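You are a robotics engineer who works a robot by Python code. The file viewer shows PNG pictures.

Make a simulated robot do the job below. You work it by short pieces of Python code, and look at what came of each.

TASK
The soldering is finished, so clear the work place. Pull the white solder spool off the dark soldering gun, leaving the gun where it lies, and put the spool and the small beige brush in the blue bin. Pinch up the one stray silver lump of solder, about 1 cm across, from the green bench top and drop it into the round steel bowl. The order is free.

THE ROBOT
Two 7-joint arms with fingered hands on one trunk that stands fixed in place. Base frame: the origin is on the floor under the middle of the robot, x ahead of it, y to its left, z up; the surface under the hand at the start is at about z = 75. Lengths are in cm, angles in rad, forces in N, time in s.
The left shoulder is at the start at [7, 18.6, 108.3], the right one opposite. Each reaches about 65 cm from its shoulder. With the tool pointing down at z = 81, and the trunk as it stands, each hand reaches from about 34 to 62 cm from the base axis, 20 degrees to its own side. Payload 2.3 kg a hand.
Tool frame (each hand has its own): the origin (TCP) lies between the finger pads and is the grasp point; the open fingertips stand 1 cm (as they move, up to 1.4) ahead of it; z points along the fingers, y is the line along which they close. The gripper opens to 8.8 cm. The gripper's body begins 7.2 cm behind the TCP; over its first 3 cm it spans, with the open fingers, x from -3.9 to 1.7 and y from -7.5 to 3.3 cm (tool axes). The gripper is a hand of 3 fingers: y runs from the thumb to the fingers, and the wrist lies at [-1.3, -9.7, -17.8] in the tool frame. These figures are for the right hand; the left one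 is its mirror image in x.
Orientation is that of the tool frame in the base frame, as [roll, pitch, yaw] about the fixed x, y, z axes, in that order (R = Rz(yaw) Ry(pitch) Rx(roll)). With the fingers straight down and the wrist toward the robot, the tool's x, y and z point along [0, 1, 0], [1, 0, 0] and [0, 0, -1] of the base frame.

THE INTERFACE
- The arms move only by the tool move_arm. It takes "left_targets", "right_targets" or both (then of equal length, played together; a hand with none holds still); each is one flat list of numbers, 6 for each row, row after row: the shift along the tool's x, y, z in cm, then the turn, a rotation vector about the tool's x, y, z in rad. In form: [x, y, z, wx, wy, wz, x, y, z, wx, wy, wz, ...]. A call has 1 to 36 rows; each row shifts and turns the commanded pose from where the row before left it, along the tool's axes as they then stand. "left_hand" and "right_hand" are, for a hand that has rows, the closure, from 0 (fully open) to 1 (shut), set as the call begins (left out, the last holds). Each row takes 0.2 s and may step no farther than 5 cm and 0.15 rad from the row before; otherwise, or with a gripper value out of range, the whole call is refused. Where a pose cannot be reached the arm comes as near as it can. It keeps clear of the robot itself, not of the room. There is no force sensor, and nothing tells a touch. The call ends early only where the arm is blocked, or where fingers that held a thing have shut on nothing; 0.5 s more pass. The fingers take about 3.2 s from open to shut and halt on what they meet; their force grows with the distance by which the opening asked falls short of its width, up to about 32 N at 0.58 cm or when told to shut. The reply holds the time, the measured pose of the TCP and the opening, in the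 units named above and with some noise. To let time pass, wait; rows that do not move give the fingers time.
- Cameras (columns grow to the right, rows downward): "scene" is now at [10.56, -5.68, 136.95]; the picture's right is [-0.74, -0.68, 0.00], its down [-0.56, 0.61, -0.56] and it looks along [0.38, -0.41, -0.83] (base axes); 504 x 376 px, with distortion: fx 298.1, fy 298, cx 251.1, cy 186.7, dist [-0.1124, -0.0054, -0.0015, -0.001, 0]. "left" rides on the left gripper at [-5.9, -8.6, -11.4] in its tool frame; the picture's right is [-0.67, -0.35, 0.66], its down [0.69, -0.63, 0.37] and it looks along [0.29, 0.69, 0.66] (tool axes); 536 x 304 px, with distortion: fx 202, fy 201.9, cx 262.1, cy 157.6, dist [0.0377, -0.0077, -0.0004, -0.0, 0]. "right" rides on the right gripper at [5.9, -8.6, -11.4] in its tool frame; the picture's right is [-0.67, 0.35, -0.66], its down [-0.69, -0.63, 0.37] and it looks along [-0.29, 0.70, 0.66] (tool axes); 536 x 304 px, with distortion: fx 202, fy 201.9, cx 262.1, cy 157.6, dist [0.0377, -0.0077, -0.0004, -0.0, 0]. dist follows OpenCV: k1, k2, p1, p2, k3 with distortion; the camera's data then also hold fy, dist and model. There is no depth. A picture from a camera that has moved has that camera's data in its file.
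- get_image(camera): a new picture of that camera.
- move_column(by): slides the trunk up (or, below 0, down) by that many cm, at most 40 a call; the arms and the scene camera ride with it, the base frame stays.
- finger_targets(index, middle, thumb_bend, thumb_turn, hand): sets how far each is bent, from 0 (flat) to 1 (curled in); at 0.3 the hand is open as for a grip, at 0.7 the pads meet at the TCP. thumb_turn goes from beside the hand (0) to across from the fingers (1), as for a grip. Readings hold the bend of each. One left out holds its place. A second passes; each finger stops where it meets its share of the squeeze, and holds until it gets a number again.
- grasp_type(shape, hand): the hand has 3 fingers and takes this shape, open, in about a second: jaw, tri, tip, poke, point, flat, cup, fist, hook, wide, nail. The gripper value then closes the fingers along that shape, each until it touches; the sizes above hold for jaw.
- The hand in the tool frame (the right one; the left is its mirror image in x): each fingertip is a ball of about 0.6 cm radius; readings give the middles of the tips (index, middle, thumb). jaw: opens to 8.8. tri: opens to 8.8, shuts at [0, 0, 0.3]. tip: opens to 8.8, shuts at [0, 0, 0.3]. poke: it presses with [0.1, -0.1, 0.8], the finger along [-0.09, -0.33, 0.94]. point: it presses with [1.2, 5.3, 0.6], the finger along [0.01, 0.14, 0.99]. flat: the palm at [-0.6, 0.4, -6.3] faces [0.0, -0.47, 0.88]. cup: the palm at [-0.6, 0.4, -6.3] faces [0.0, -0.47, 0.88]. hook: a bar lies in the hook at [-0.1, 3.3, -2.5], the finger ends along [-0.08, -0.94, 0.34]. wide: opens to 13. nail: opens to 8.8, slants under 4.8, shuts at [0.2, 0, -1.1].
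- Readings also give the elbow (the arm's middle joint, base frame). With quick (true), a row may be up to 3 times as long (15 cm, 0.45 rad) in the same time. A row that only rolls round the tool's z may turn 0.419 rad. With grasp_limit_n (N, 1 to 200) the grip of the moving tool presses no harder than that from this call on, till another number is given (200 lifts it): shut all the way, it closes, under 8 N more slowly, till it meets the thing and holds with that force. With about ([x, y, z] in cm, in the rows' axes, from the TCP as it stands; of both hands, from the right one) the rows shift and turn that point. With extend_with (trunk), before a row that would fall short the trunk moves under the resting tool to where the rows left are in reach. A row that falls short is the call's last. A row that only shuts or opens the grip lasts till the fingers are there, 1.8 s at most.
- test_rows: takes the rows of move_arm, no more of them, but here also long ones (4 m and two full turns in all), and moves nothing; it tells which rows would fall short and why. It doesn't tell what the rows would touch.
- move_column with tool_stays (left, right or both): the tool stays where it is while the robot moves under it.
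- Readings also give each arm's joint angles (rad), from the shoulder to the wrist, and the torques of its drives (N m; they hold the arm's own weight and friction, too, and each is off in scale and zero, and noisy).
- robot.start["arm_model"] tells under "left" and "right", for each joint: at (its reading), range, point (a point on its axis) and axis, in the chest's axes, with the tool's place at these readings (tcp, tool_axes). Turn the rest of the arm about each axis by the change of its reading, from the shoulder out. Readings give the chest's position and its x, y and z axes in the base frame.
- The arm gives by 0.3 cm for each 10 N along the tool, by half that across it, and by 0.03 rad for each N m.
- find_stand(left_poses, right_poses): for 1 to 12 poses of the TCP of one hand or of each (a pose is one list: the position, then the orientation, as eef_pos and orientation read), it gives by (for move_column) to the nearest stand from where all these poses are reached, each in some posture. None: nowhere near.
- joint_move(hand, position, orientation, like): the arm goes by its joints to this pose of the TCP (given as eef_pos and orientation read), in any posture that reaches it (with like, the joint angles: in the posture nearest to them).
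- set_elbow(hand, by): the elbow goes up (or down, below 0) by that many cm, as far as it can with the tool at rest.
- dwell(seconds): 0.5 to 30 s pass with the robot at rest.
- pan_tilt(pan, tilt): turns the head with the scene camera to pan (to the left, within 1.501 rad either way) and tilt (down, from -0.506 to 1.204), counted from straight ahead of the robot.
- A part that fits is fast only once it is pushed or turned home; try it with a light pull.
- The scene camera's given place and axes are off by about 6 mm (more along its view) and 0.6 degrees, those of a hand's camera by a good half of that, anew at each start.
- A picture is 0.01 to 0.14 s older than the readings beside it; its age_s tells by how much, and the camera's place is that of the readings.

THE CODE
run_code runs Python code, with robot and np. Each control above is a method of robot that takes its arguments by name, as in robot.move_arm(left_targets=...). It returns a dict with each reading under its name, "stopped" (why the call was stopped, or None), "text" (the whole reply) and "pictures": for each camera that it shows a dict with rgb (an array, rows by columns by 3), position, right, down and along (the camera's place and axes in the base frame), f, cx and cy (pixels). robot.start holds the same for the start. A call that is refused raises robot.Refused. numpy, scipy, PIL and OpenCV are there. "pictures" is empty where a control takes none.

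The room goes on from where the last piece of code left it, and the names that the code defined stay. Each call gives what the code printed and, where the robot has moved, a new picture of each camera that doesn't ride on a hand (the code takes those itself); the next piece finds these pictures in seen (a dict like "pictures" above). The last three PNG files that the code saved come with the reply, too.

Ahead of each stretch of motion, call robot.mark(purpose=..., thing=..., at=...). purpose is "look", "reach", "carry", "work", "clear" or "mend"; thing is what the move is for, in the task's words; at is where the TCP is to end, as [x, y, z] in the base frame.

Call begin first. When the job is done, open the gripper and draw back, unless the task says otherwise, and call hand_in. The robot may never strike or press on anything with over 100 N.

Request:
begin()

```text
The code runs in /workdir/runs/start0.
t: 0.0
left_eef_pos: [42.62, -1.02, 106.86]
left_orientation: [-3.141, 0.001, 1.569]
left_opening: 8.76
left_shape: jaw
left_bend: [0.3, 0.3, 0.3, 0.97]
left_fingertips: [[-0.47, 4.91, 0.18], [0.91, 4.96, 0.26], [-0.05, -5.06, 0.11]]
left_joint angles: [2.477, 0.103, 1.129, 1.501, 1.876, 1.19, -1.859]
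left_joint torques: [5.19, 1.92, 1.98, -1.58, -0.35, -0.06, 0.07]
left_elbow: [22.01, 18.81, 125.69]
right_eef_pos: [32.09, -32.42, 100.7]
right_orientation: [-3.141, -0.001, 1.572]
right_opening: 8.75
right_shape: jaw
right_bend: [0.3, 0.3, 0.3, 0.97]
right_fingertips: [[0.48, 4.91, 0.18], [-0.9, 4.99, 0.33], [-0.04, -4.93, 0.13]]
right_joint angles: [2.918, -0.108, -0.927, 2.238, -1.941, 0.777, 1.407]
right_joint torques: [2.65, -1.46, -0.47, -2.39, 0.26, 0.11, -0.02]
right_elbow: [13.5, -17.85, 130.51]
trunk travel left (down, up): [-64.1, 19.9]
chest position: [0.36, -0.09, 108.32]
chest axes: [[1.0, 0.0, -0.0038], [0.0, 1.0, 0.0016], [0.0038, -0.0016, 1.0]]
head pan, tilt: [-0.826, 0.977]
at 0 s; pictures: scene
```

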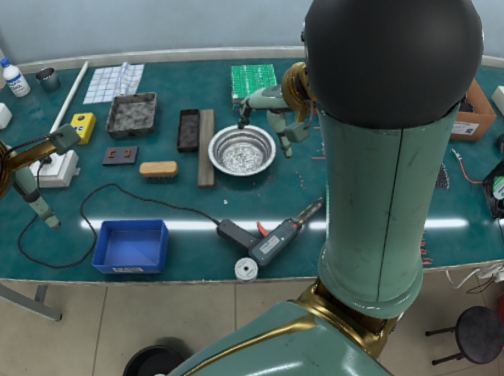

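```python
from PIL import Image
import cv2, json
print({k:(v if k not in('pictures','text') else '') for k,v in robot.start.items()})
P={}
for c in ['scene','left','right']:
    r=robot.get_image(camera=c); P[c]=r['pictures'][c]
    print(c,{k:v for k,v in P[c].items() if k!='rgb'})
def save(p,name,s=3,box=None):
    im=Image.fromarray(np.asarray(p['rgb']).astype(np.uint8))
    if box: im=im.crop(box)
    im=im.resize((int(im.width*s),int(im.height*s)),Image.BICUBIC); im.save(name)
save(P['scene'],'s.png');save(P['left'],'l.png');save(P['right'],'r.png')
```

```text
{'stopped': None, 'text': '', 't': 0.0, 'left_eef_pos': [42.62, -1.02, 106.86], 'left_orientation': [-3.141, 0.001, 1.569], 'left_opening': 8.76, 'left_shape': 'jaw', 'left_bend': [0.3, 0.3, 0.3, 0.97], 'left_fingertips': [[-0.47, 4.91, 0.18], [0.91, 4.96, 0.26], [-0.05, -5.06, 0.11]], 'left_joint angles': [2.477, 0.103, 1.129, 1.501, 1.876, 1.19, -1.859], 'left_joint torques': [5.19, 1.92, 1.98, -1.58, -0.35, -0.06, 0.07], 'left_elbow': [22.01, 18.81, 125.69], 'right_eef_pos': [32.09, -32.42, 100.7], 'right_orientation': [-3.141, -0.001, 1.572], 'right_opening': 8.75, 'right_shape': 'jaw', 'right_bend': [0.3, 0.3, 0.3, 0.97], 'right_fingertips': [[0.48, 4.91, 0.18], [-0.9, 4.99, 0.33], [-0.04, -4.93, 0.13]], 'right_joint angles': [2.918, -0.108, -0.927, 2.238, -1.941, 0.777, 1.407], 'right_joint torques': [2.65, -1.46, -0.47, -2.39, 0.26, 0.11, -0.02], 'right_elbow': [13.5, -17.85, 130.51], 'trunk travel left (down, up)': [-64.1, 19.9], 'chest position': [0.36, -0.09, 108.32], 'chest axes': [[1.0, 0.0, -0.0038], [0.0, 1.0, 0.0016], [0.0038, -0.0016, 1.0]], 'head pan, tilt': [-0.826, 0.977], 'pictures': '', 'arm_model': {'left': {'at': [2.47732, 0.10228, 1.1294, 1.50063, 1.87675, 1.19031, -1.85912], 'range':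 [[-1.15192, 2.96706], [-0.40143, 2.56563], [-2.56563, 2.56563], [0.03491, 2.51327], [-2.86234, 2.86234], [-2.00713, 2.00713], [-3.00197, 3.00197]], 'point': [[6.59, 13.39, -0.02], [6.59, 18.77, -0.03], [10.78, 19.48, 5.36], [21.46, 19.06, 17.5], [25.75, 13.43, 18.45], [32.01, 0.64, 16.55], [35.35, 0.63, 12.18]], 'axis': [[0.0, -1.0, 0.0016], [-0.7897, 0.001, 0.6135], [-0.6103, -0.1034, -0.7854], [0.6872, 0.424, -0.5899], [-0.4358, 0.8903, 0.1321], [0.7612, 0.2863, 0.5819], [-0.6077, 0.0017, 0.7942]], 'slides': [False, False, False, False, False, False, False], 'tcp': [41.83, -0.67, -1.16], 'tool_axes': [[-0.0006, 1.0, -0.0026], [1.0, 0.0006, 0.0074], [0.0074, -0.0026, -1.0]]}, 'right': {'at': [2.91871, -0.10873, -0.9259, 2.23664, -1.94081, 0.77667, 1.40743], 'range': [[-1.15192, 2.96706], [-0.40143, 2.56563], [-2.56563, 2.56563], [0.03491, 2.51327], [-2.86234, 2.86234], [-2.00713, 2.00713], [-3.00197, 3.00197]], 'point': [[6.59, -13.05, 0.02], [6.59, -18.42, 0.03], [8.07, -17.67, 6.69], [12.93, -17.73, 22.12], [16.5, -23.35, 19.53], [21.42, -33.3, 10.41], [24.76, -33.3, 6.04]], 'axis': [[0.0, -1.0, 0.0016], [0.9761, -0.0004, -0.2173], [0.216, 0.11, 0.9702], [0.7659, 0.5971, -0.2382], [0.3427, -0.6928, -0.6345], [0.7841, -0.161, 0.5994], [0.6071, -0.0013, -0.7946]], 'slides': [False, False, False, False, False, False, False], 'tcp': [31.23, -32.06, -7.31], 'tool_axes': [[-0.0005, 1.0, -0.002], [1.0, 0.0005, 0.0067], [0.0067, -0.002, -1.0]]}}}
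scene {'position': array([ 10.56,  -5.68, 136.95]), 'right': array([-0.7351, -0.678 ,  0.0017]), 'down': array([-0.5643,  0.6104, -0.5558]), 'along': array([ 0.3758, -0.4096, -0.8313]), 'f': 298.1, 'cx': 251.1, 'cy': 186.7, 'fy': 298.0, 'dist': array([-0.1124, -0.0054, -0.0015, -0.001 ,  0.    ]), 'model': 'radial', 'age_s': 0.111}
left {'position': array([ 34.05,  -6.97, 118.2 ]), 'right': array([-0.3476, -0.67  , -0.656 ]), 'down': array([-0.63  ,  0.685 , -0.3659]), 'along': array([ 0.6945,  0.2861, -0.6602]), 'f': 202.0, 'cx': 262.1, 'cy': 157.6, 'fy': 201.9, 'dist': array([ 0.0377, -0.0077, -0.0004, -0.    ,  0.    ]), 'model': 'radial', 'age_s': 0.133}
right {'position': array([ 23.43, -26.55, 112.1 ]), 'right': array([ 0.3485, -0.6707,  0.6548]), 'down': array([-0.6291, -0.6852, -0.367 ]), 'along': array([ 0.6949, -0.2841, -0.6607]), 'f': 202.0, 'cx': 262.1, 'cy': 157.6, 'fy': 201.9, 'dist': array([ 0.0377, -0.0077, -0.0004, -0.    ,  0.    ]), 'model': 'radial', 'age_s': 0.112}
at 0 s; pictures: s.png, l.png, r.png
```

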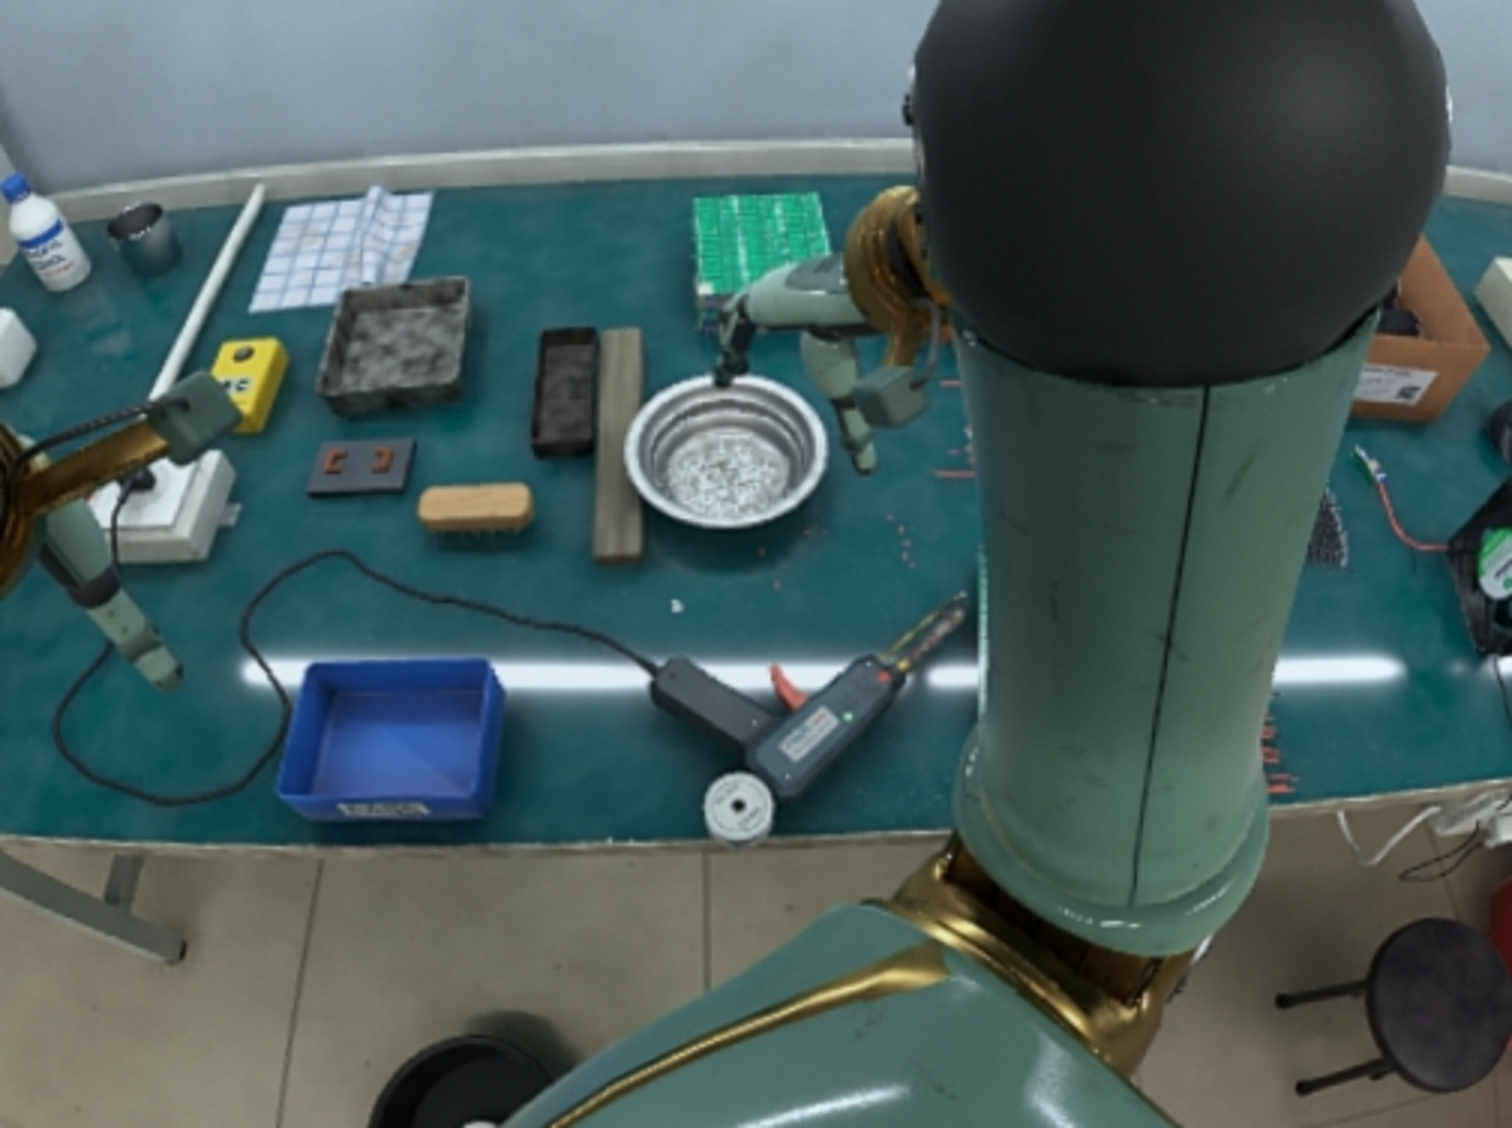

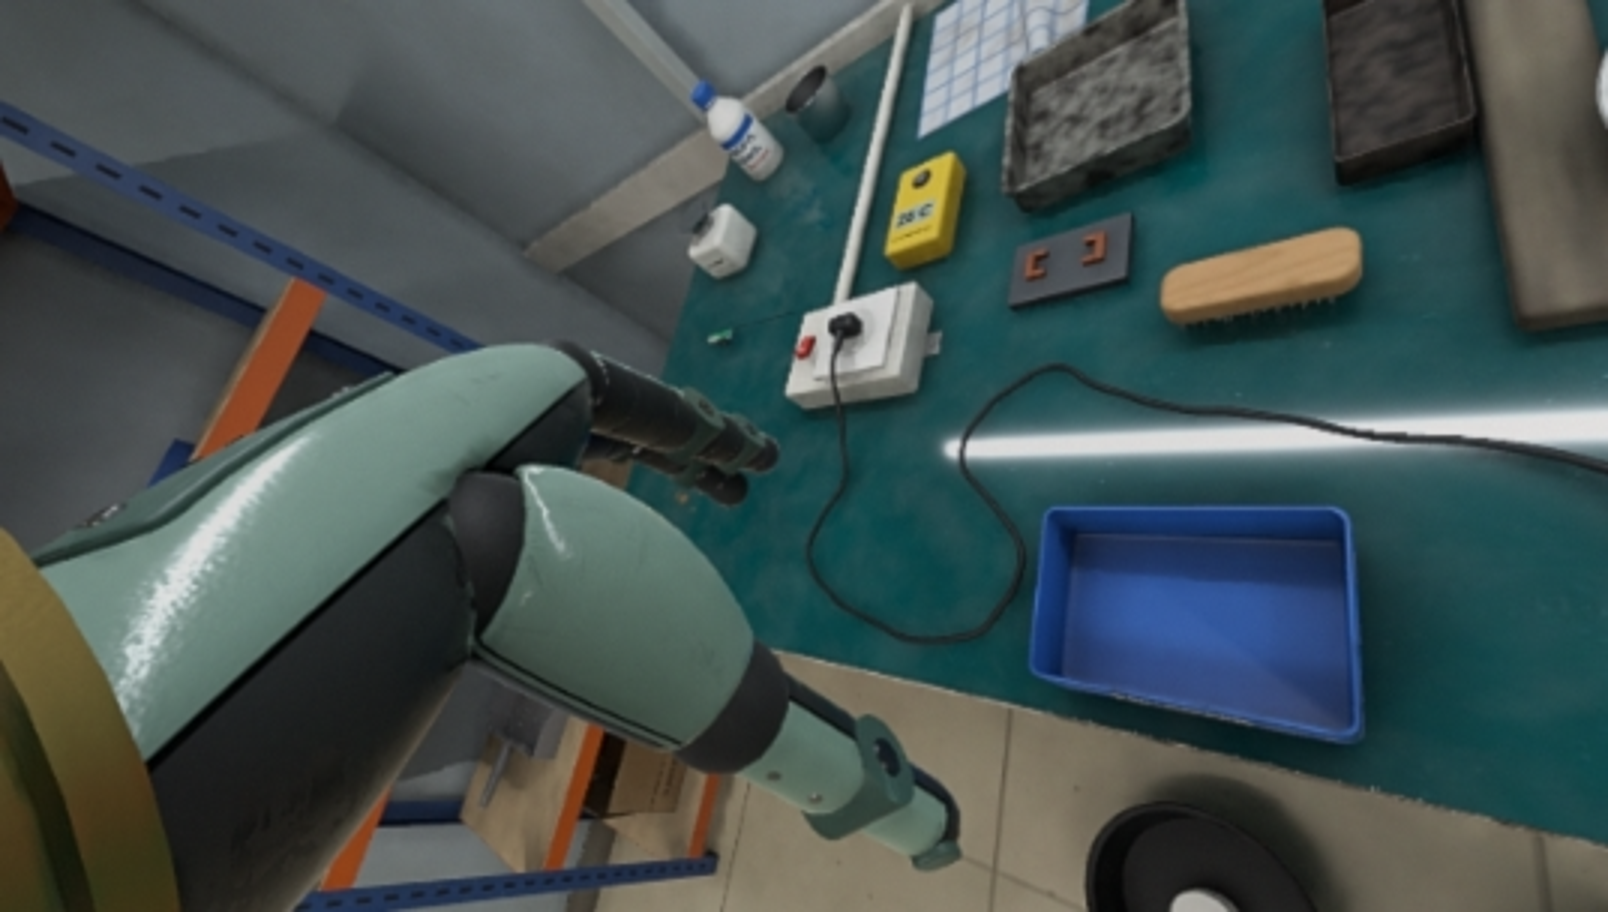

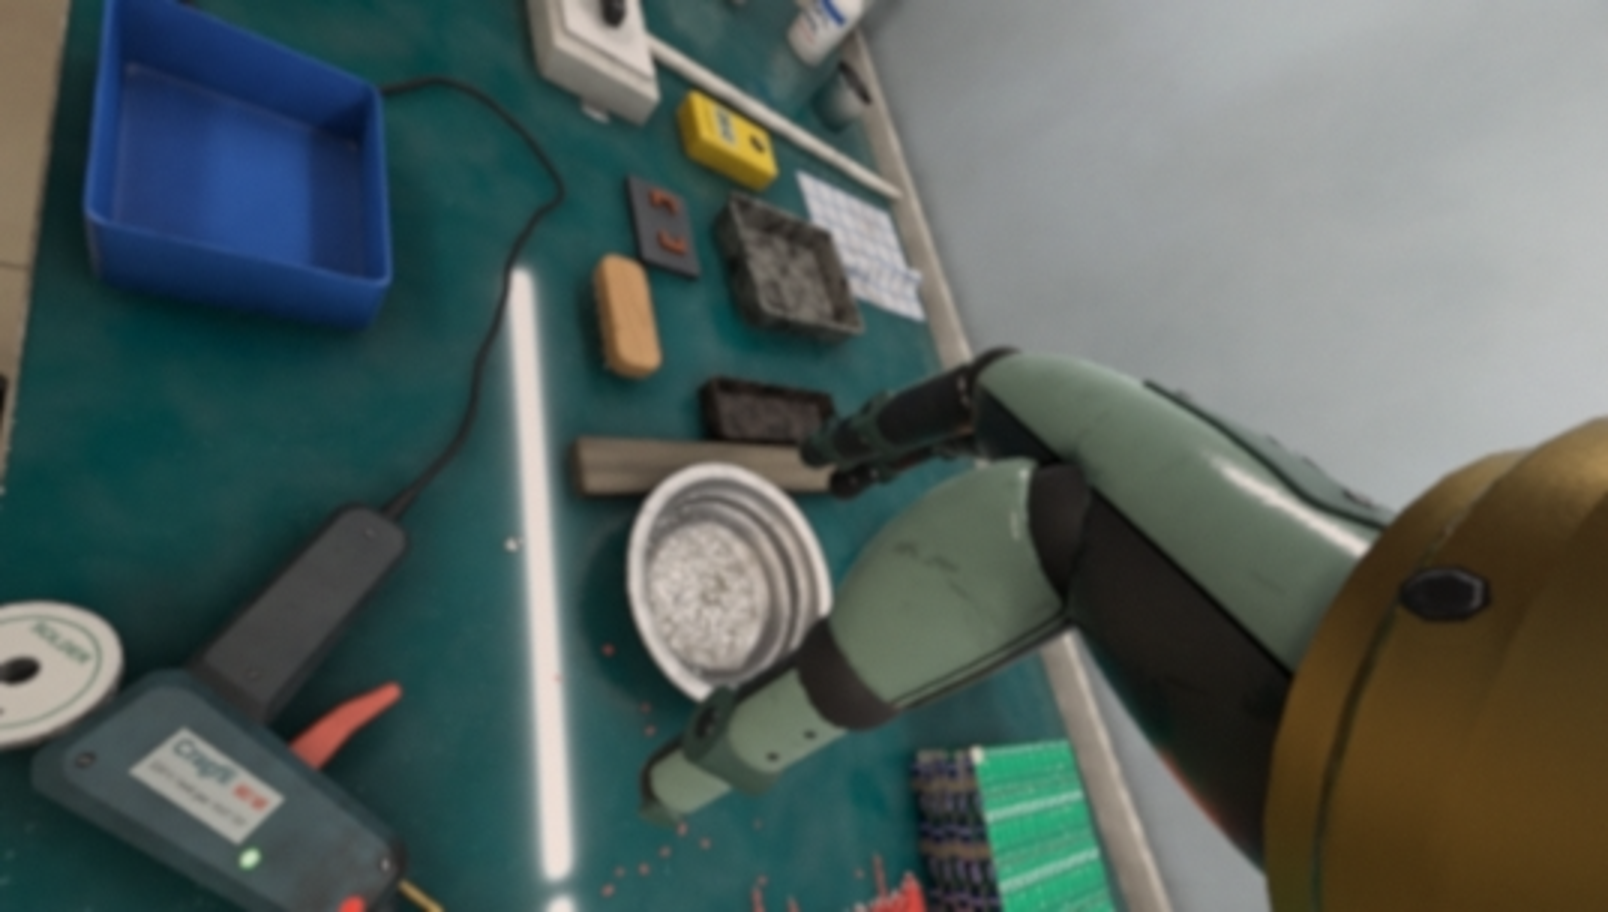

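```python
from scipy.spatial.transform import Rotation as Rot
def KD(p): return np.array([[p['f'],0,p['cx']],[0,p['fy'],p['cy']],[0,0,1.]]),np.array(p['dist'],float)
def Rc(p): return np.array([p['right'],p['down'],p['along']]).T
def ray(p,u,v):
    K,D=KD(p); x=cv2.undistortPointsIter(np.array([[[u,v]]],float),K,D,None,None,(3,100,1e-9))[0,0]
    d=Rc(p)@np.array([x[0],x[1],1]); return np.array(p['position'],float),d/np.linalg.norm(d)
def onz(p,u,v,z):
    o,d=ray(p,u,v); return o+d*(z-o[2])/d[2]
def proj(p,X):
    X=np.atleast_2d(X).astype(float);K,D=KD(p)
    Y=(X-p['position'])@Rc(p)
    return cv2.projectPoints(Y,np.zeros(3),np.zeros(3),K,D)[0][:,0]
def tri(obs):
    A=np.zeros((3,3));b=np.zeros(3);rs=[]
    for p,u,v in obs:
        o,d=ray(p,u,v);M=np.eye(3)-np.outer(d,d);A+=M;b+=M@o;rs.append((o,M))
    X=np.linalg.solve(A,b);return X.round(2),[round(float(np.linalg.norm(M@(X-o))),2) for o,M in rs]
def crop(p,name,box,s=10,grid=10,pts=None):
    im=Image.fromarray(np.asarray(p['rgb']).astype(np.uint8)).crop(box)
    im=np.array(im.resize((im.width*s,im.height*s),Image.BICUBIC))
    for u in range((box[0]//grid+1)*grid,box[2],grid):
        x=int((u-box[0]+.5)*s);cv2.line(im,(x,0),(x,12),(255,255,0),1);cv2.putText(im,str(u),(x-12,25),0,.4,(255,255,0),1)
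    for v in range((box[1]//grid+1)*grid,box[3],grid):
        y=int((v-box[1]+.5)*s);cv2.line(im,(0,y),(12,y),(255,255,0),1);cv2.putText(im,str(v),(14,y+4),0,.4,(255,255,0),1)
    if pts is not None:
        for u,v in proj(p,pts):
            if abs(u)<3000 and abs(v)<3000: cv2.circle(im,(int((u-box[0]+.5)*s),int((v-box[1]+.5)*s)),2,(255,0,255),-1)
    Image.fromarray(im).save(name)
P0=dict(P)
S,L,R=P['scene'],P['left'],P['right']
q=lambda p,u,v:(p,u/3-.33,v/3-.33)
print('lump',tri([q(S,677,605),q(R,512,544)]))
print('spool',tri([q(S,738,805),q(R,17,670)]))
print('led',tri([q(S,848,716),q(R,250,858)]))
print('brush',tri([q(S,475,502),q(R,630,314),q(L,1262,268)]))
print('yellow knob',tri([q(S,243,353),q(R,759,146),q(L,921,179)]))
crop(S,'a.png',(200,185,340,295),9);crop(R,'b.png',(0,150,190,304),7);crop(S,'c.png',(80,140,200,290),8)
```

```text
lump (array([ 40.42, -28.8 ,  75.16]), [0.22, 0.22])
spool (array([ 24.89, -19.5 ,  77.26]), [0.16, 0.16])
led (array([ 23.53, -29.73,  77.2 ]), [0.12, 0.12])
brush (array([ 57.52, -23.36,  79.53]), [0.6, 0.15, 0.45])
yellow knob (array([ 90.97, -18.73,  78.96]), [0.71, 0.34, 0.43])
at 0 s; pictures: a.png, b.png, c.png
```

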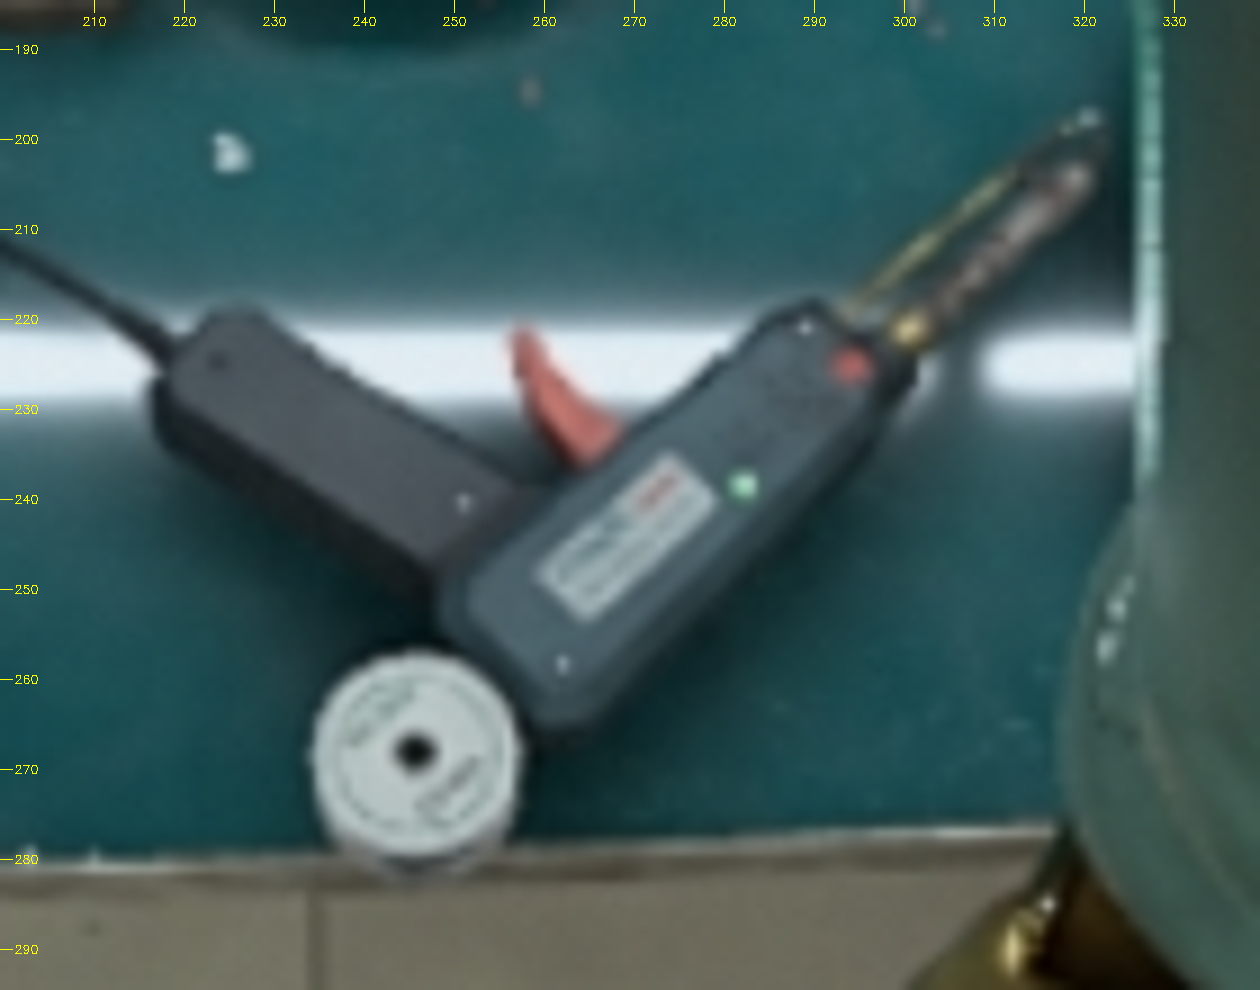

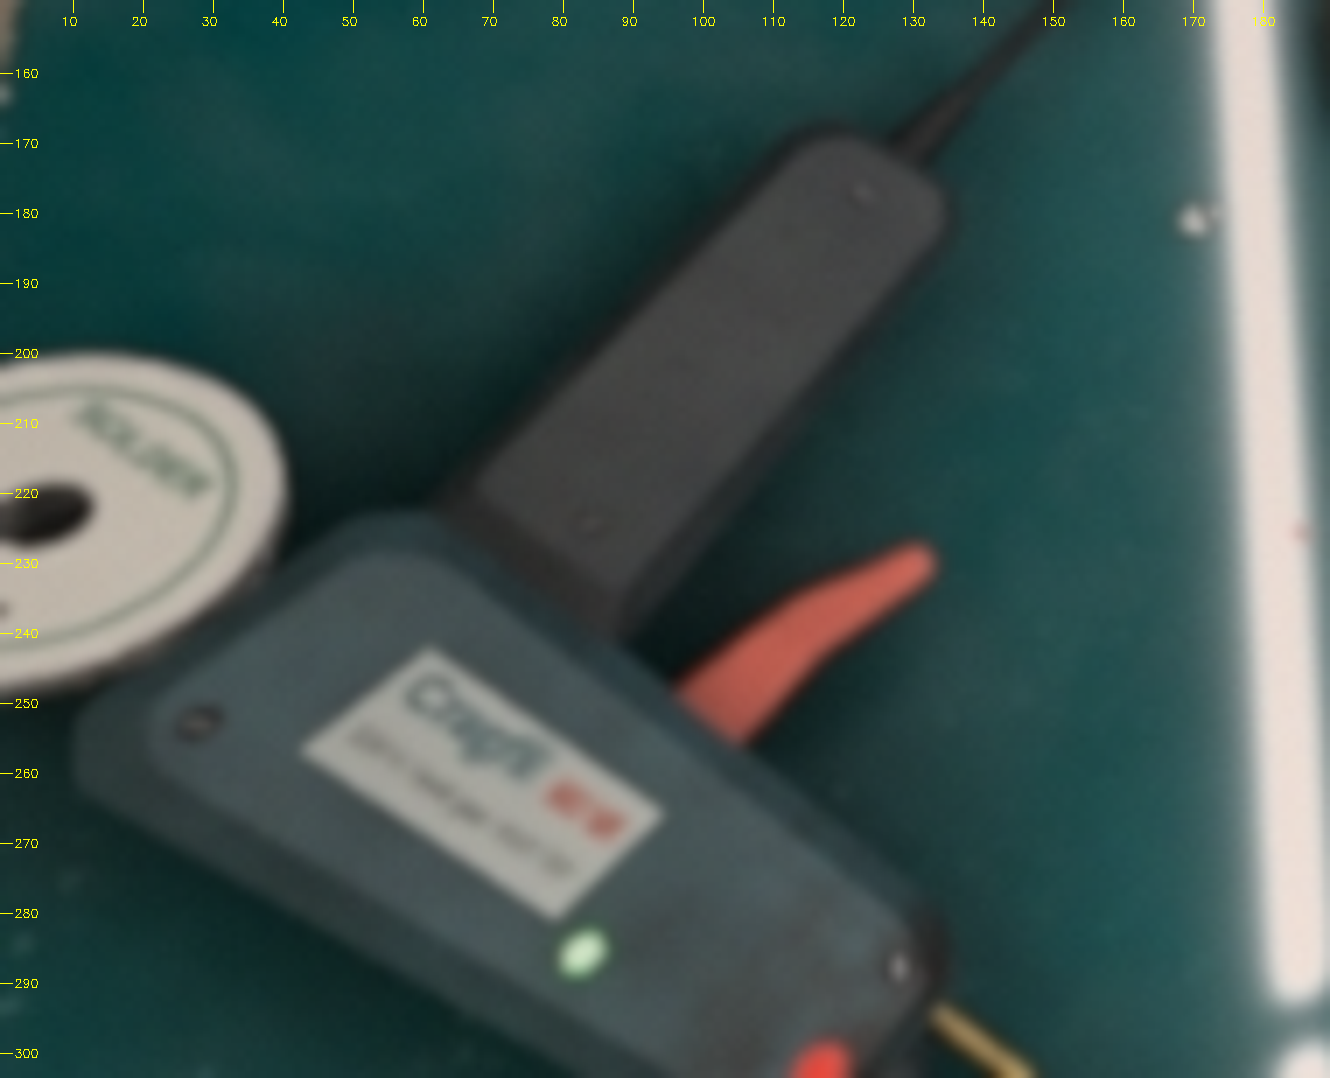

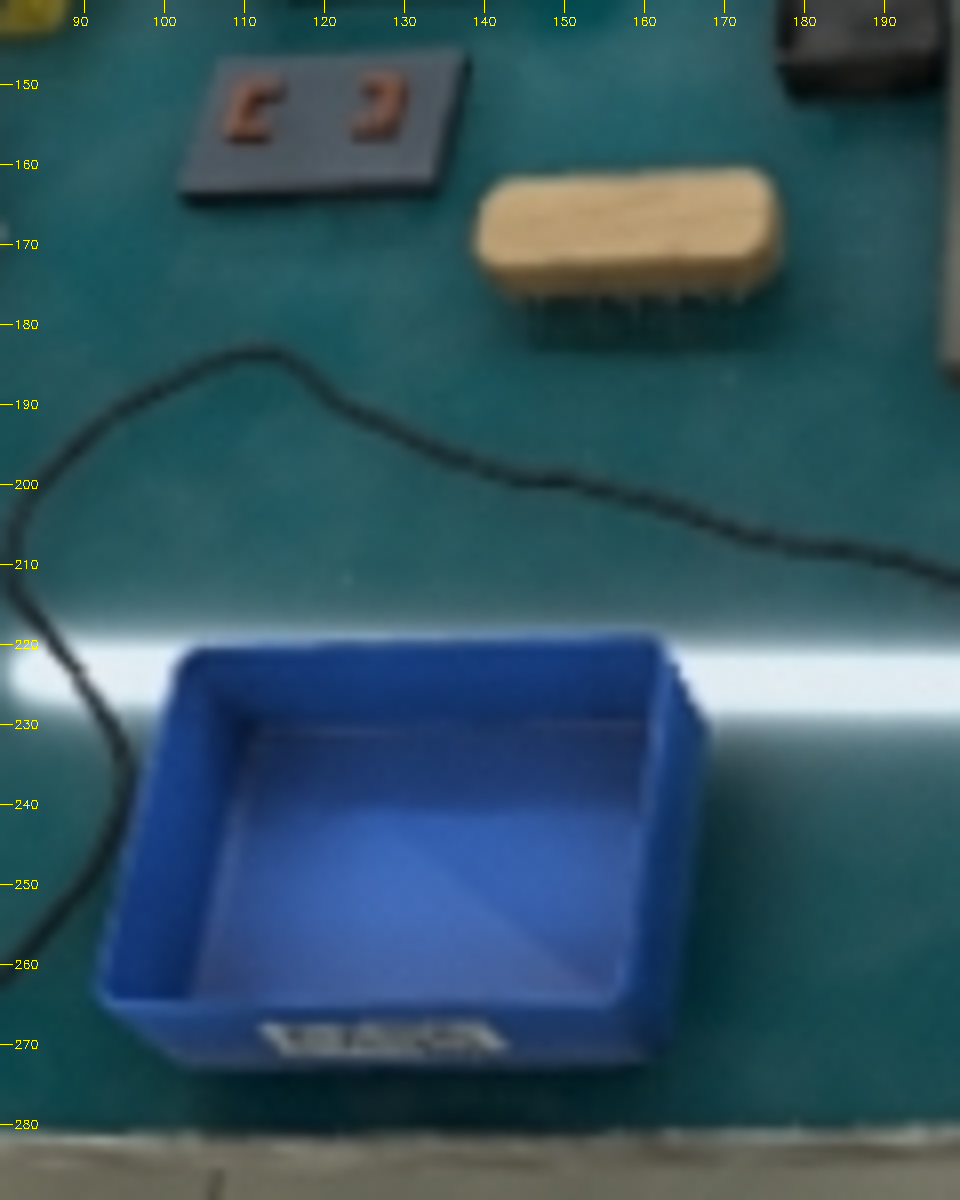

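```python
def avg(c,n=6):
    ps=[robot.get_image(camera=c)['pictures'][c] for i in range(n)]
    p=dict(ps[-1]);p['rgb']=np.mean([np.asarray(x['rgb'],float) for x in ps],0)
    for k in ['position','right','down','along']: p[k]=np.mean([x[k] for x in ps],0)
    return p
S,L,R=avg('scene'),avg('left'),avg('right')
S0,L0,R0=S,L,R
print(robot.get_image(camera='scene')['text'])
crop(L,'a.png',(320,50,536,260),6);crop(R,'b.png',(10,0,290,170),5);crop(S,'c.png',(60,80,290,290),6)
```

```text
taken
at 0 s; pictures: a.png, b.png, c.png
```

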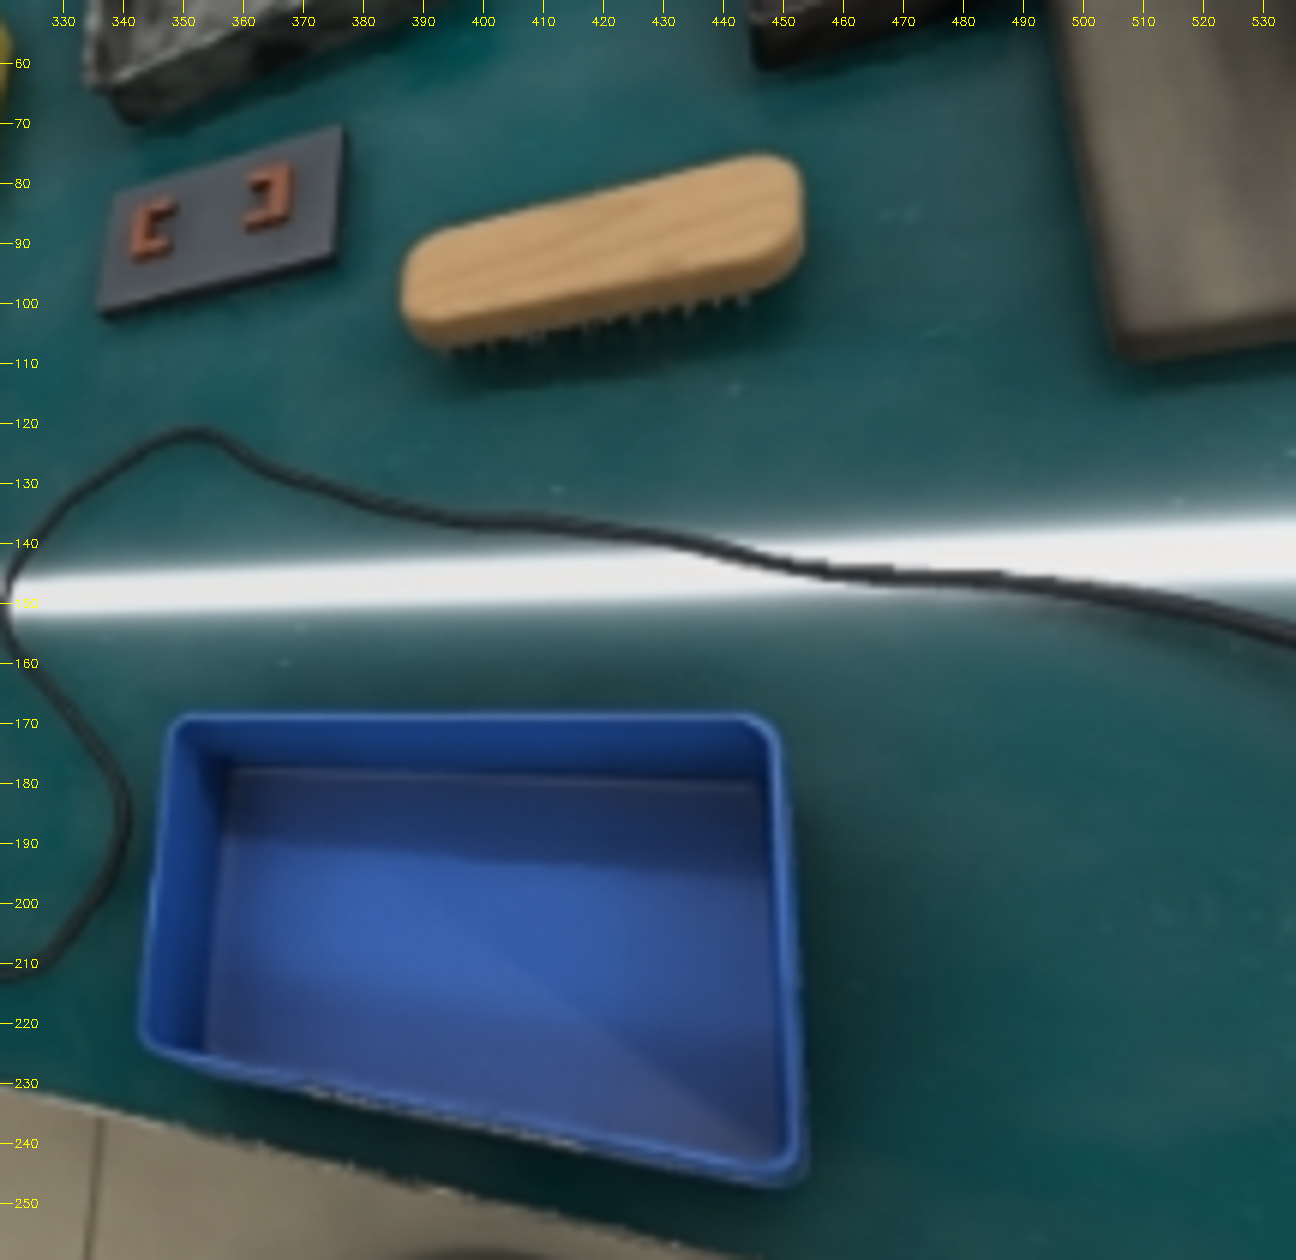

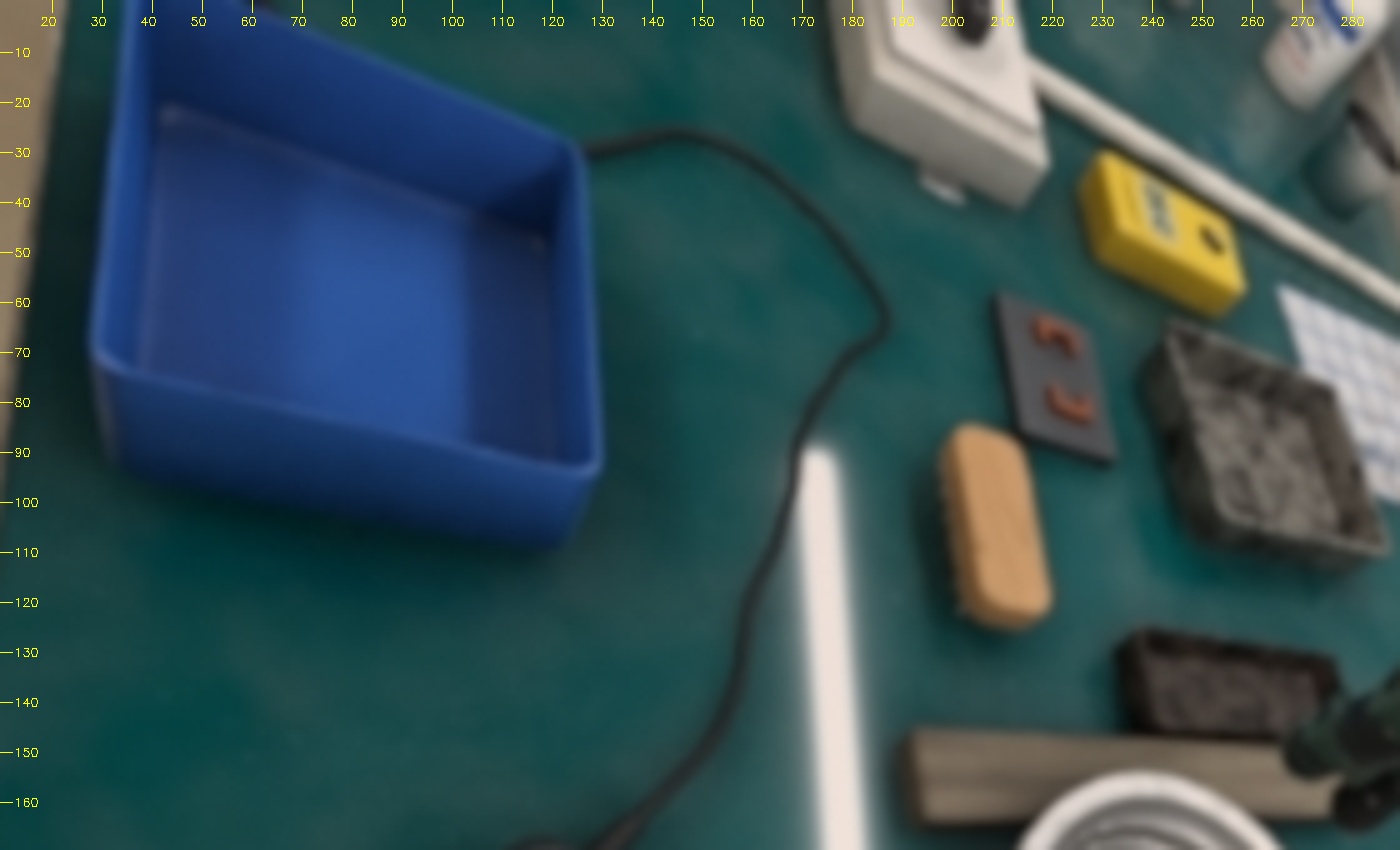

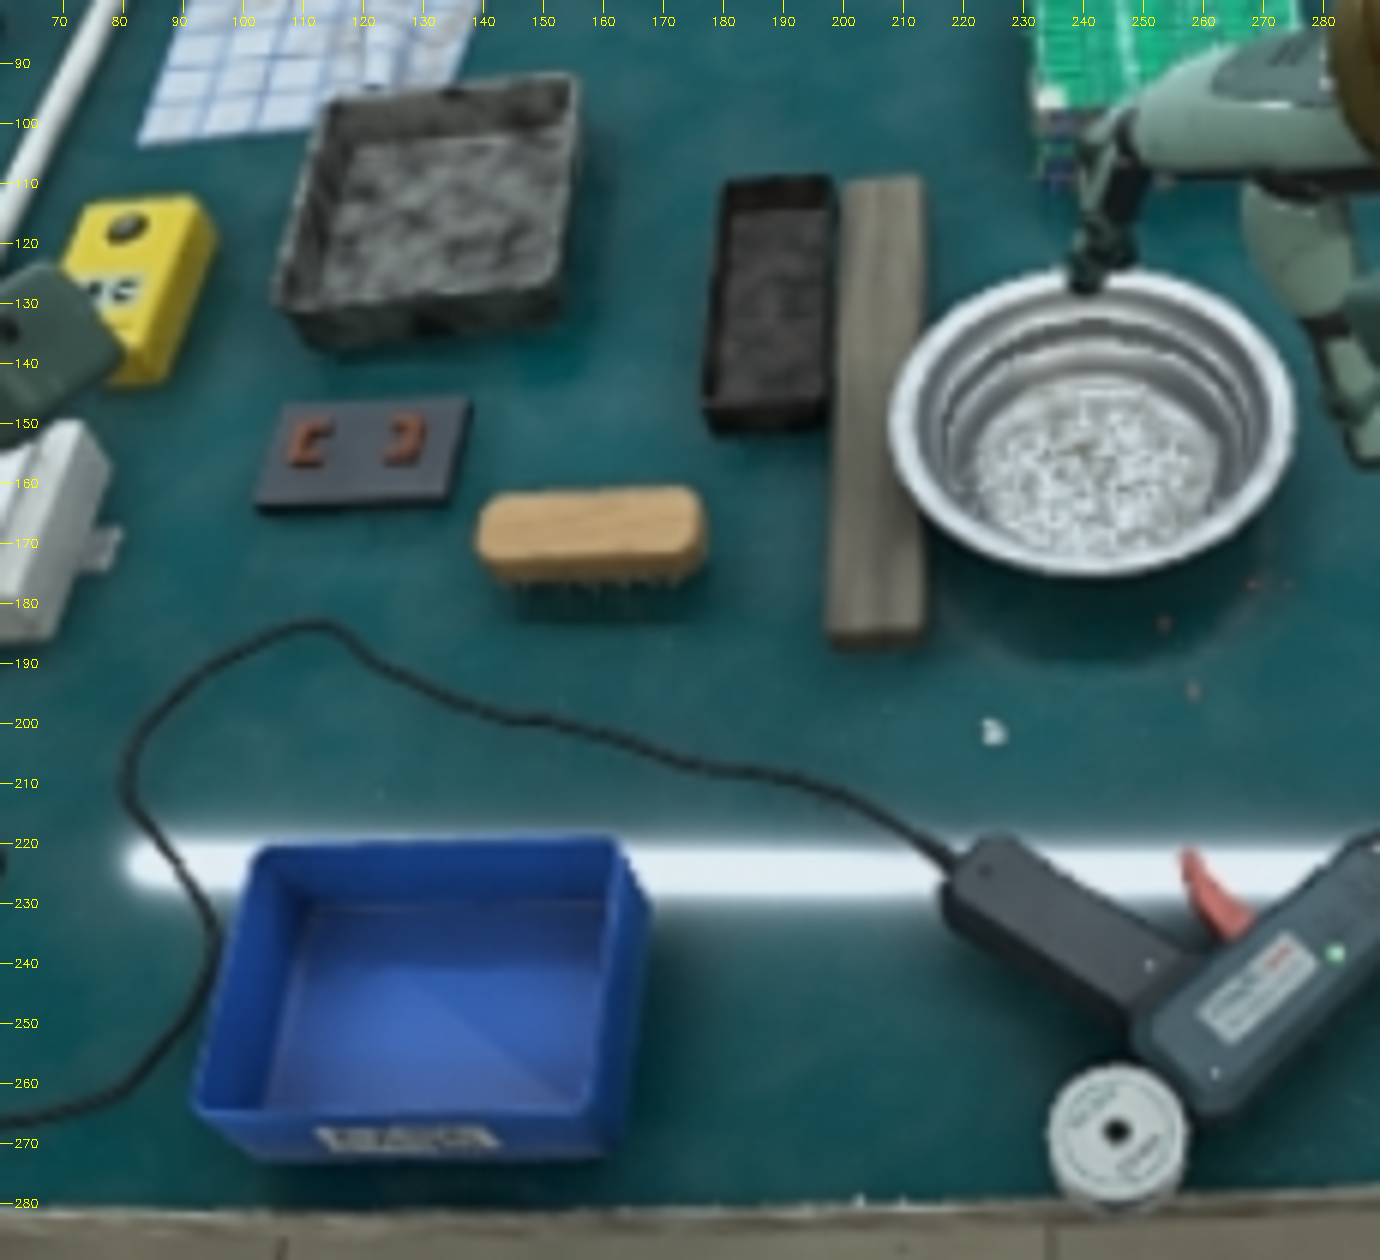

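```python
from scipy.optimize import least_squares
IM={'S0':('scene',S0),'L0':('left',L0),'R0':('right',R0)}
def cv_(n,b,s): return lambda x,y:(n,b[0]+x/s-.5,b[1]+y/s-.5)
sc=cv_('S0',(60,80),6);sa=cv_('S0',(200,185),9);la=cv_('L0',(320,50),6);l3=cv_('L0',(0,0),3);rb=cv_('R0',(10,0),5);ra=cv_('R0',(0,150),7);r3=cv_('R0',(0,0),3);s3=cv_('S0',(0,0),3)
F={'pl_nl':[sc(255,505),la(98,311),rb(997,293)],'pl_nr':[sc(446,497),la(334,256)],'pl_fr':[sc(470,397),la(344,125),rb(1114,457)],'pl_fl':[sc(284,403),la(115,192),rb(1086,314)],
'cloth':[sc(138,146),l3(920,138),rb(1279,286)],'knob':[sc(128,227),l3(921,179),rb(1213,239)],
'speck1':[sc(380,794),la(286,662)],'speck2':[('S0',170.7,186.8),la(735,388)],
'scr1':[sa(217,361),ra(862,192)],'scr2':[sa(464,502),ra(591,523)],'scr3':[sa(562,663),ra(201,723)],'scr4':[sa(806,327),ra(899,966)],'led':[sa(743,485),ra(583,952)],
'lab1':[sa(538,573),ra(430,647)],'lab2':[sa(670,456),ra(664,812)],'lab3':[sa(717,498),ra(555,920)],'lab4':[sa(586,620),ra(301,750)],
'lump':[sa(231,153),ra(1199,219)],'hole':[sa(415,751),ra(42,514)],'crumb1':[sa(530,90),ra(1300,531)],'crumb2':[sc(1164,623),r3(608,650)],
'pcb':[sc(1049,98),r3(976,753)]}
HT={'speck1':0,'speck2':0,'crumb1':.1,'crumb2':.1,'cloth':.15,'lump':.35}
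def corr(p,e):
    q=dict(p);M=Rc(p);M2=M@Rot.from_rotvec(e[3:]).as_matrix()
    q['position']=p['position']+M@e[:3];q['right'],q['down'],q['along']=M2.T;return q
CAM=['scene','left','right']
def BA(verbose=True):
    global E,X,ZT
    names=list(F);X0=[tri([(IM[n][1],u,v) for n,u,v in F[k]])[0] for k in names]
    def res(x,det=False):
        e={c:x[6*i:6*i+6] for i,c in enumerate(CAM)};zt=x[18];Xs=x[19:].reshape(-1,3)
        Q={n:corr(p,e[c]) for n,(c,p) in IM.items()};r=[];d={}
        for k,Xk in zip(names,Xs):
            d[k]=[]
            for n,u,v in F[k]:
                a=proj(Q[n],Xk)[0]-[u,v];r+=list(a/.5);d[k].append((n,a.round(1).tolist()))
            if k in HT: r.append((Xk[2]-zt-HT[k])/.12)
        r+=list(e['scene']/[.35,.35,.6,.007,.007,.007])
        for c in CAM[1:]: r+=list(e[c]/[.2,.2,.3,.004,.004,.004])
        r.append((zt-75)/1.)
        return d if det else np.array(r)
    o=least_squares(res,np.r_[np.zeros(18),75,np.ravel(X0)],loss='soft_l1',f_scale=2,x_scale='jac');x=o.x
    E={c:x[6*i:6*i+6] for i,c in enumerate(CAM)};ZT=x[18];X=dict(zip(names,x[19:].reshape(-1,3)))
    sd=np.sqrt(np.diag(np.linalg.inv(o.jac.T@o.jac)))
    print('ZT',ZT,sd[18]);print({c:E[c].round(3) for c in E})
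    d=res(x,True)
    if verbose:
        for i,k in enumerate(names): print(k,X[k].round(2),sd[19+3*i:22+3*i].round(2),d[k])
BA()
C=lambda n:corr(IM[n][1],E[IM[n][0]])
```

```text
ZT 75.45944388051058 0.6588442206386064
{'scene': array([-2.470e-01,  5.706e+00,  9.810e-01,  8.400e-02,  1.000e-03,
       -4.000e-03]), 'left': array([ 0.139,  0.063,  0.218, -0.001, -0.002, -0.002]), 'right': array([ 0.826, -0.052, -0.272, -0.003, -0.017,  0.008])}
pl_nl [ 72.26 -14.33  77.11] [0.83 0.28 0.7 ] [('S0', [-0.4, -1.0]), ('L0', [0.2, 0.1]), ('R0', [-0.6, 0.4])]
pl_nr [ 66.33 -20.62  76.66] [1.05 0.42 1.13] [('S0', [0.2, -0.2]), ('L0', [-0.1, 0.2])]
pl_fr [ 69.73 -24.38  77.68] [0.75 0.32 0.64] [('S0', [-0.1, 0.2]), ('L0', [0.1, 0.1]), ('R0', [0.4, -0.1])]
pl_fl [ 74.75 -18.02  78.87] [0.85 0.29 0.65] [('S0', [-0.1, -0.5]), ('L0', [0.1, 0.2]), ('R0', [-0.2, 0.2])]
cloth [102.76 -23.21  75.6 ] [1.36 0.39 0.67] [('S0', [0.7, 2.3]), ('L0', [-0.7, -0.1]), ('R0', [1.2, -0.3])]
knob [ 91.62 -18.62  79.15] [1.23 0.33 0.71] [('S0', [0.1, 0.9]), ('L0', [-0.1, -0.2]), ('R0', [0.5, -0.2])]
speck1 [55.84 -9.39 75.48] [0.55 0.31 0.67] [('S0', [-2.7, 1.6]), ('L0', [1.0, -1.4])]
speck2 [ 53.5  -22.97  75.47] [0.49 0.31 0.67] [('S0', [0.9, -0.9]), ('L0', [-0.3, 0.6])]
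scr1 [ 35.43 -23.2   77.39] [0.34 0.29 0.72] [('S0', [-1.8, -0.6]), ('R0', [-0.2, 0.8])]
scr2 [ 28.24 -24.58  77.34] [0.26 0.3  0.68] [('S0', [-0.7, -0.2]), ('R0', [-0.0, 0.4])]
scr3 [ 23.63 -23.01  77.7 ] [0.25 0.29 0.66] [('S0', [-0.1, -0.0]), ('R0', [0.0, 0.0])]
scr4 [ 25.18 -33.96  77.27] [0.26 0.4  0.72] [('S0', [0.5, 0.0]), ('R0', [-0.0, -0.3])]
led [ 23.41 -29.54  77.4 ] [0.26 0.34 0.68] [('S0', [1.1, 0.1]), ('R0', [-0.1, -0.4])]
lab1 [ 25.7  -24.36  77.41] [0.25 0.3  0.67] [('S0', [-0.6, -0.1]), ('R0', [-0.0, 0.3])]
lab2 [ 25.4  -28.98  77.11] [0.26 0.34 0.69] [('S0', [0.3, 0.0]), ('R0', [-0.0, -0.1])]
lab3 [ 23.59 -28.84  77.47] [0.26 0.34 0.68] [('S0', [1.3, 0.1]), ('R0', [-0.1, -0.4])]
lab4 [ 23.91 -24.24  77.59] [0.25 0.3  0.66] [('S0', [0.3, 0.1]), ('R0', [-0.0, -0.1])]
lump [ 40.33 -28.7   75.79] [0.36 0.33 0.66] [('S0', [-0.4, -0.6]), ('R0', [-0.3, 0.3])]
hole [ 24.8  -19.24  77.49] [0.25 0.28 0.67] [('S0', [-0.9, -0.2]), ('R0', [-0.0, 0.4])]
crumb1 [ 35.88 -35.72  75.55] [0.32 0.41 0.67] [('S0', [0.2, -0.0]), ('R0', [-0.0, -0.1])]
crumb2 [ 39.   -37.37  75.57] [0.36 0.44 0.67] [('S0', [0.2, 0.4]), ('R0', [0.2, -0.2])]
pcb [  7.89  -2.43 132.96] [0.88 1.12 1.22] [('S0', [0.0, 0.0]), ('R0', [-1.0, 0.4])]
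at 0 s; pictures: none, as the robot has not moved
```

```python
del F['pcb']
for k in F: print(k,tri([(IM[n][1],u,v) for n,u,v in F[k]]))
BA()
```

```text
pl_nl (array([ 72.33, -14.34,  76.76]), [0.6, 0.32, 0.28])
pl_nr (array([ 65.98, -20.5 ,  76.65]), [0.41, 0.41])
pl_fr (array([ 69.38, -24.35,  77.59]), [0.52, 0.4, 0.13])
pl_fl (array([ 74.44, -18.04,  78.79]), [0.58, 0.39, 0.19])
cloth (array([ 99.88, -22.9 ,  76.52]), [0.81, 0.58, 0.32])
knob (array([ 90.1 , -18.56,  79.55]), [0.67, 0.5, 0.23])
speck1 (array([55.08, -9.4 , 76.71]), [0.29, 0.29])
speck2 (array([ 52.9 , -22.54,  76.17]), [0.45, 0.45])
scr1 (array([ 35.25, -23.36,  77.62]), [0.23, 0.23])
scr2 (array([ 28.25, -24.76,  77.38]), [0.18, 0.18])
scr3 (array([ 23.74, -23.25,  77.61]), [0.15, 0.15])
scr4 (array([ 25.26, -34.15,  76.91]), [0.19, 0.19])
led (array([ 23.55, -29.69,  77.21]), [0.1, 0.1])
lab1 (array([ 25.74, -24.58,  77.41]), [0.2, 0.2])
lab2 (array([ 25.47, -29.14,  76.99]), [0.17, 0.17])
lab3 (array([ 23.75, -28.99,  77.31]), [0.07, 0.07])
lab4 (array([ 24.03, -24.45,  77.52]), [0.12, 0.12])
lump (array([ 40.58, -28.84,  74.89]), [0.25, 0.25])
hole (array([ 24.9 , -19.51,  77.26]), [0.16, 0.16])
crumb1 (array([ 36.29, -36.16,  74.05]), [0.21, 0.21])
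crumb2 (array([ 39.37, -37.74,  74.3 ]), [0.22, 0.22])
ZT 76.08356541931721 0.6755160987959327
{'scene': array([ 0.051, -0.008, -0.576,  0.006, -0.002,  0.002]), 'left': array([ 0.114, -0.029,  0.62 , -0.001, -0.   ,  0.001]), 'right': array([ 0.019, -0.005, -0.336,  0.   , -0.001, -0.001])}
pl_nl [ 72.4  -14.23  76.98] [0.79 0.23 0.69] [('S0', [0.3, -0.3]), ('L0', [-0.3, 0.1]), ('R0', [-0.1, 0.0])]
pl_nr [ 65.37 -20.13  77.87] [1.12 0.4  1.27] [('S0', [0.0, -0.0]), ('L0', [0.0, 0.0])]
pl_fr [ 69.75 -24.29  77.54] [0.74 0.26 0.67] [('S0', [-0.1, 0.1]), ('L0', [0.1, 0.1]), ('R0', [0.3, -0.0])]
pl_fl [ 74.66 -17.93  78.89] [0.82 0.24 0.66] [('S0', [0.1, -0.1]), ('L0', [-0.0, 0.1]), ('R0', [0.1, -0.0])]
cloth [100.84 -22.9   76.24] [1.21 0.3  0.68] [('S0', [0.1, -0.3]), ('L0', [0.0, 0.1]), ('R0', [-0.2, 0.0])]
knob [ 90.66 -18.48  79.47] [1.14 0.27 0.71] [('S0', [-0.2, 0.1]), ('L0', [0.2, -0.1]), ('R0', [-0.1, 0.0])]
speck1 [55.7  -9.24 76.1 ] [0.56 0.27 0.69] [('S0', [-0.7, 2.8]), ('L0', [0.5, -1.4])]
speck2 [ 53.3 -22.6  76.1] [0.5  0.25 0.68] [('S0', [0.7, -0.6]), ('L0', [-0.2, 0.4])]
scr1 [ 34.97 -23.28  78.59] [0.31 0.21 0.67] [('S0', [0.0, 0.0]), ('R0', [0.0, -0.0])]
scr2 [ 28.03 -24.64  78.53] [0.25 0.21 0.66] [('S0', [-0.0, -0.0]), ('R0', [-0.0, 0.0])]
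scr3 [ 23.61 -23.16  78.68] [0.24 0.21 0.63] [('S0', [0.0, 0.0]), ('R0', [0.0, -0.0])]
scr4 [ 25.06 -33.66  78.6 ] [0.25 0.31 0.76] [('S0', [-0.7, -0.0]), ('R0', [0.1, 0.3])]
led [ 23.38 -29.43  78.6 ] [0.24 0.25 0.68] [('S0', [0.1, 0.0]), ('R0', [-0.0, -0.0])]
lab1 [ 25.59 -24.46  78.53] [0.24 0.21 0.65] [('S0', [-0.3, -0.1]), ('R0', [-0.0, 0.2])]
lab2 [ 25.28 -28.89  78.37] [0.24 0.25 0.7 ] [('S0', [-0.3, -0.0]), ('R0', [0.0, 0.1])]
lab3 [ 23.56 -28.76  78.68] [0.24 0.24 0.68] [('S0', [0.4, 0.0]), ('R0', [-0.0, -0.2])]
lab4 [ 23.87 -24.35  78.65] [0.24 0.21 0.64] [('S0', [0.2, 0.0]), ('R0', [0.0, -0.1])]
lump [ 40.02 -28.61  76.41] [0.36 0.25 0.68] [('S0', [0.3, -0.2]), ('R0', [-0.1, -0.2])]
hole [ 24.76 -19.48  78.19] [0.24 0.2  0.62] [('S0', [0.1, 0.0]), ('R0', [0.0, -0.0])]
crumb1 [ 35.6  -35.53  76.18] [0.31 0.33 0.68] [('S0', [0.0, -0.1]), ('R0', [-0.0, -0.0])]
crumb2 [ 38.66 -37.13  76.19] [0.35 0.35 0.69] [('S0', [0.1, 0.1]), ('R0', [0.1, -0.1])]
at 0 s; pictures: none, as the robot has not moved
```

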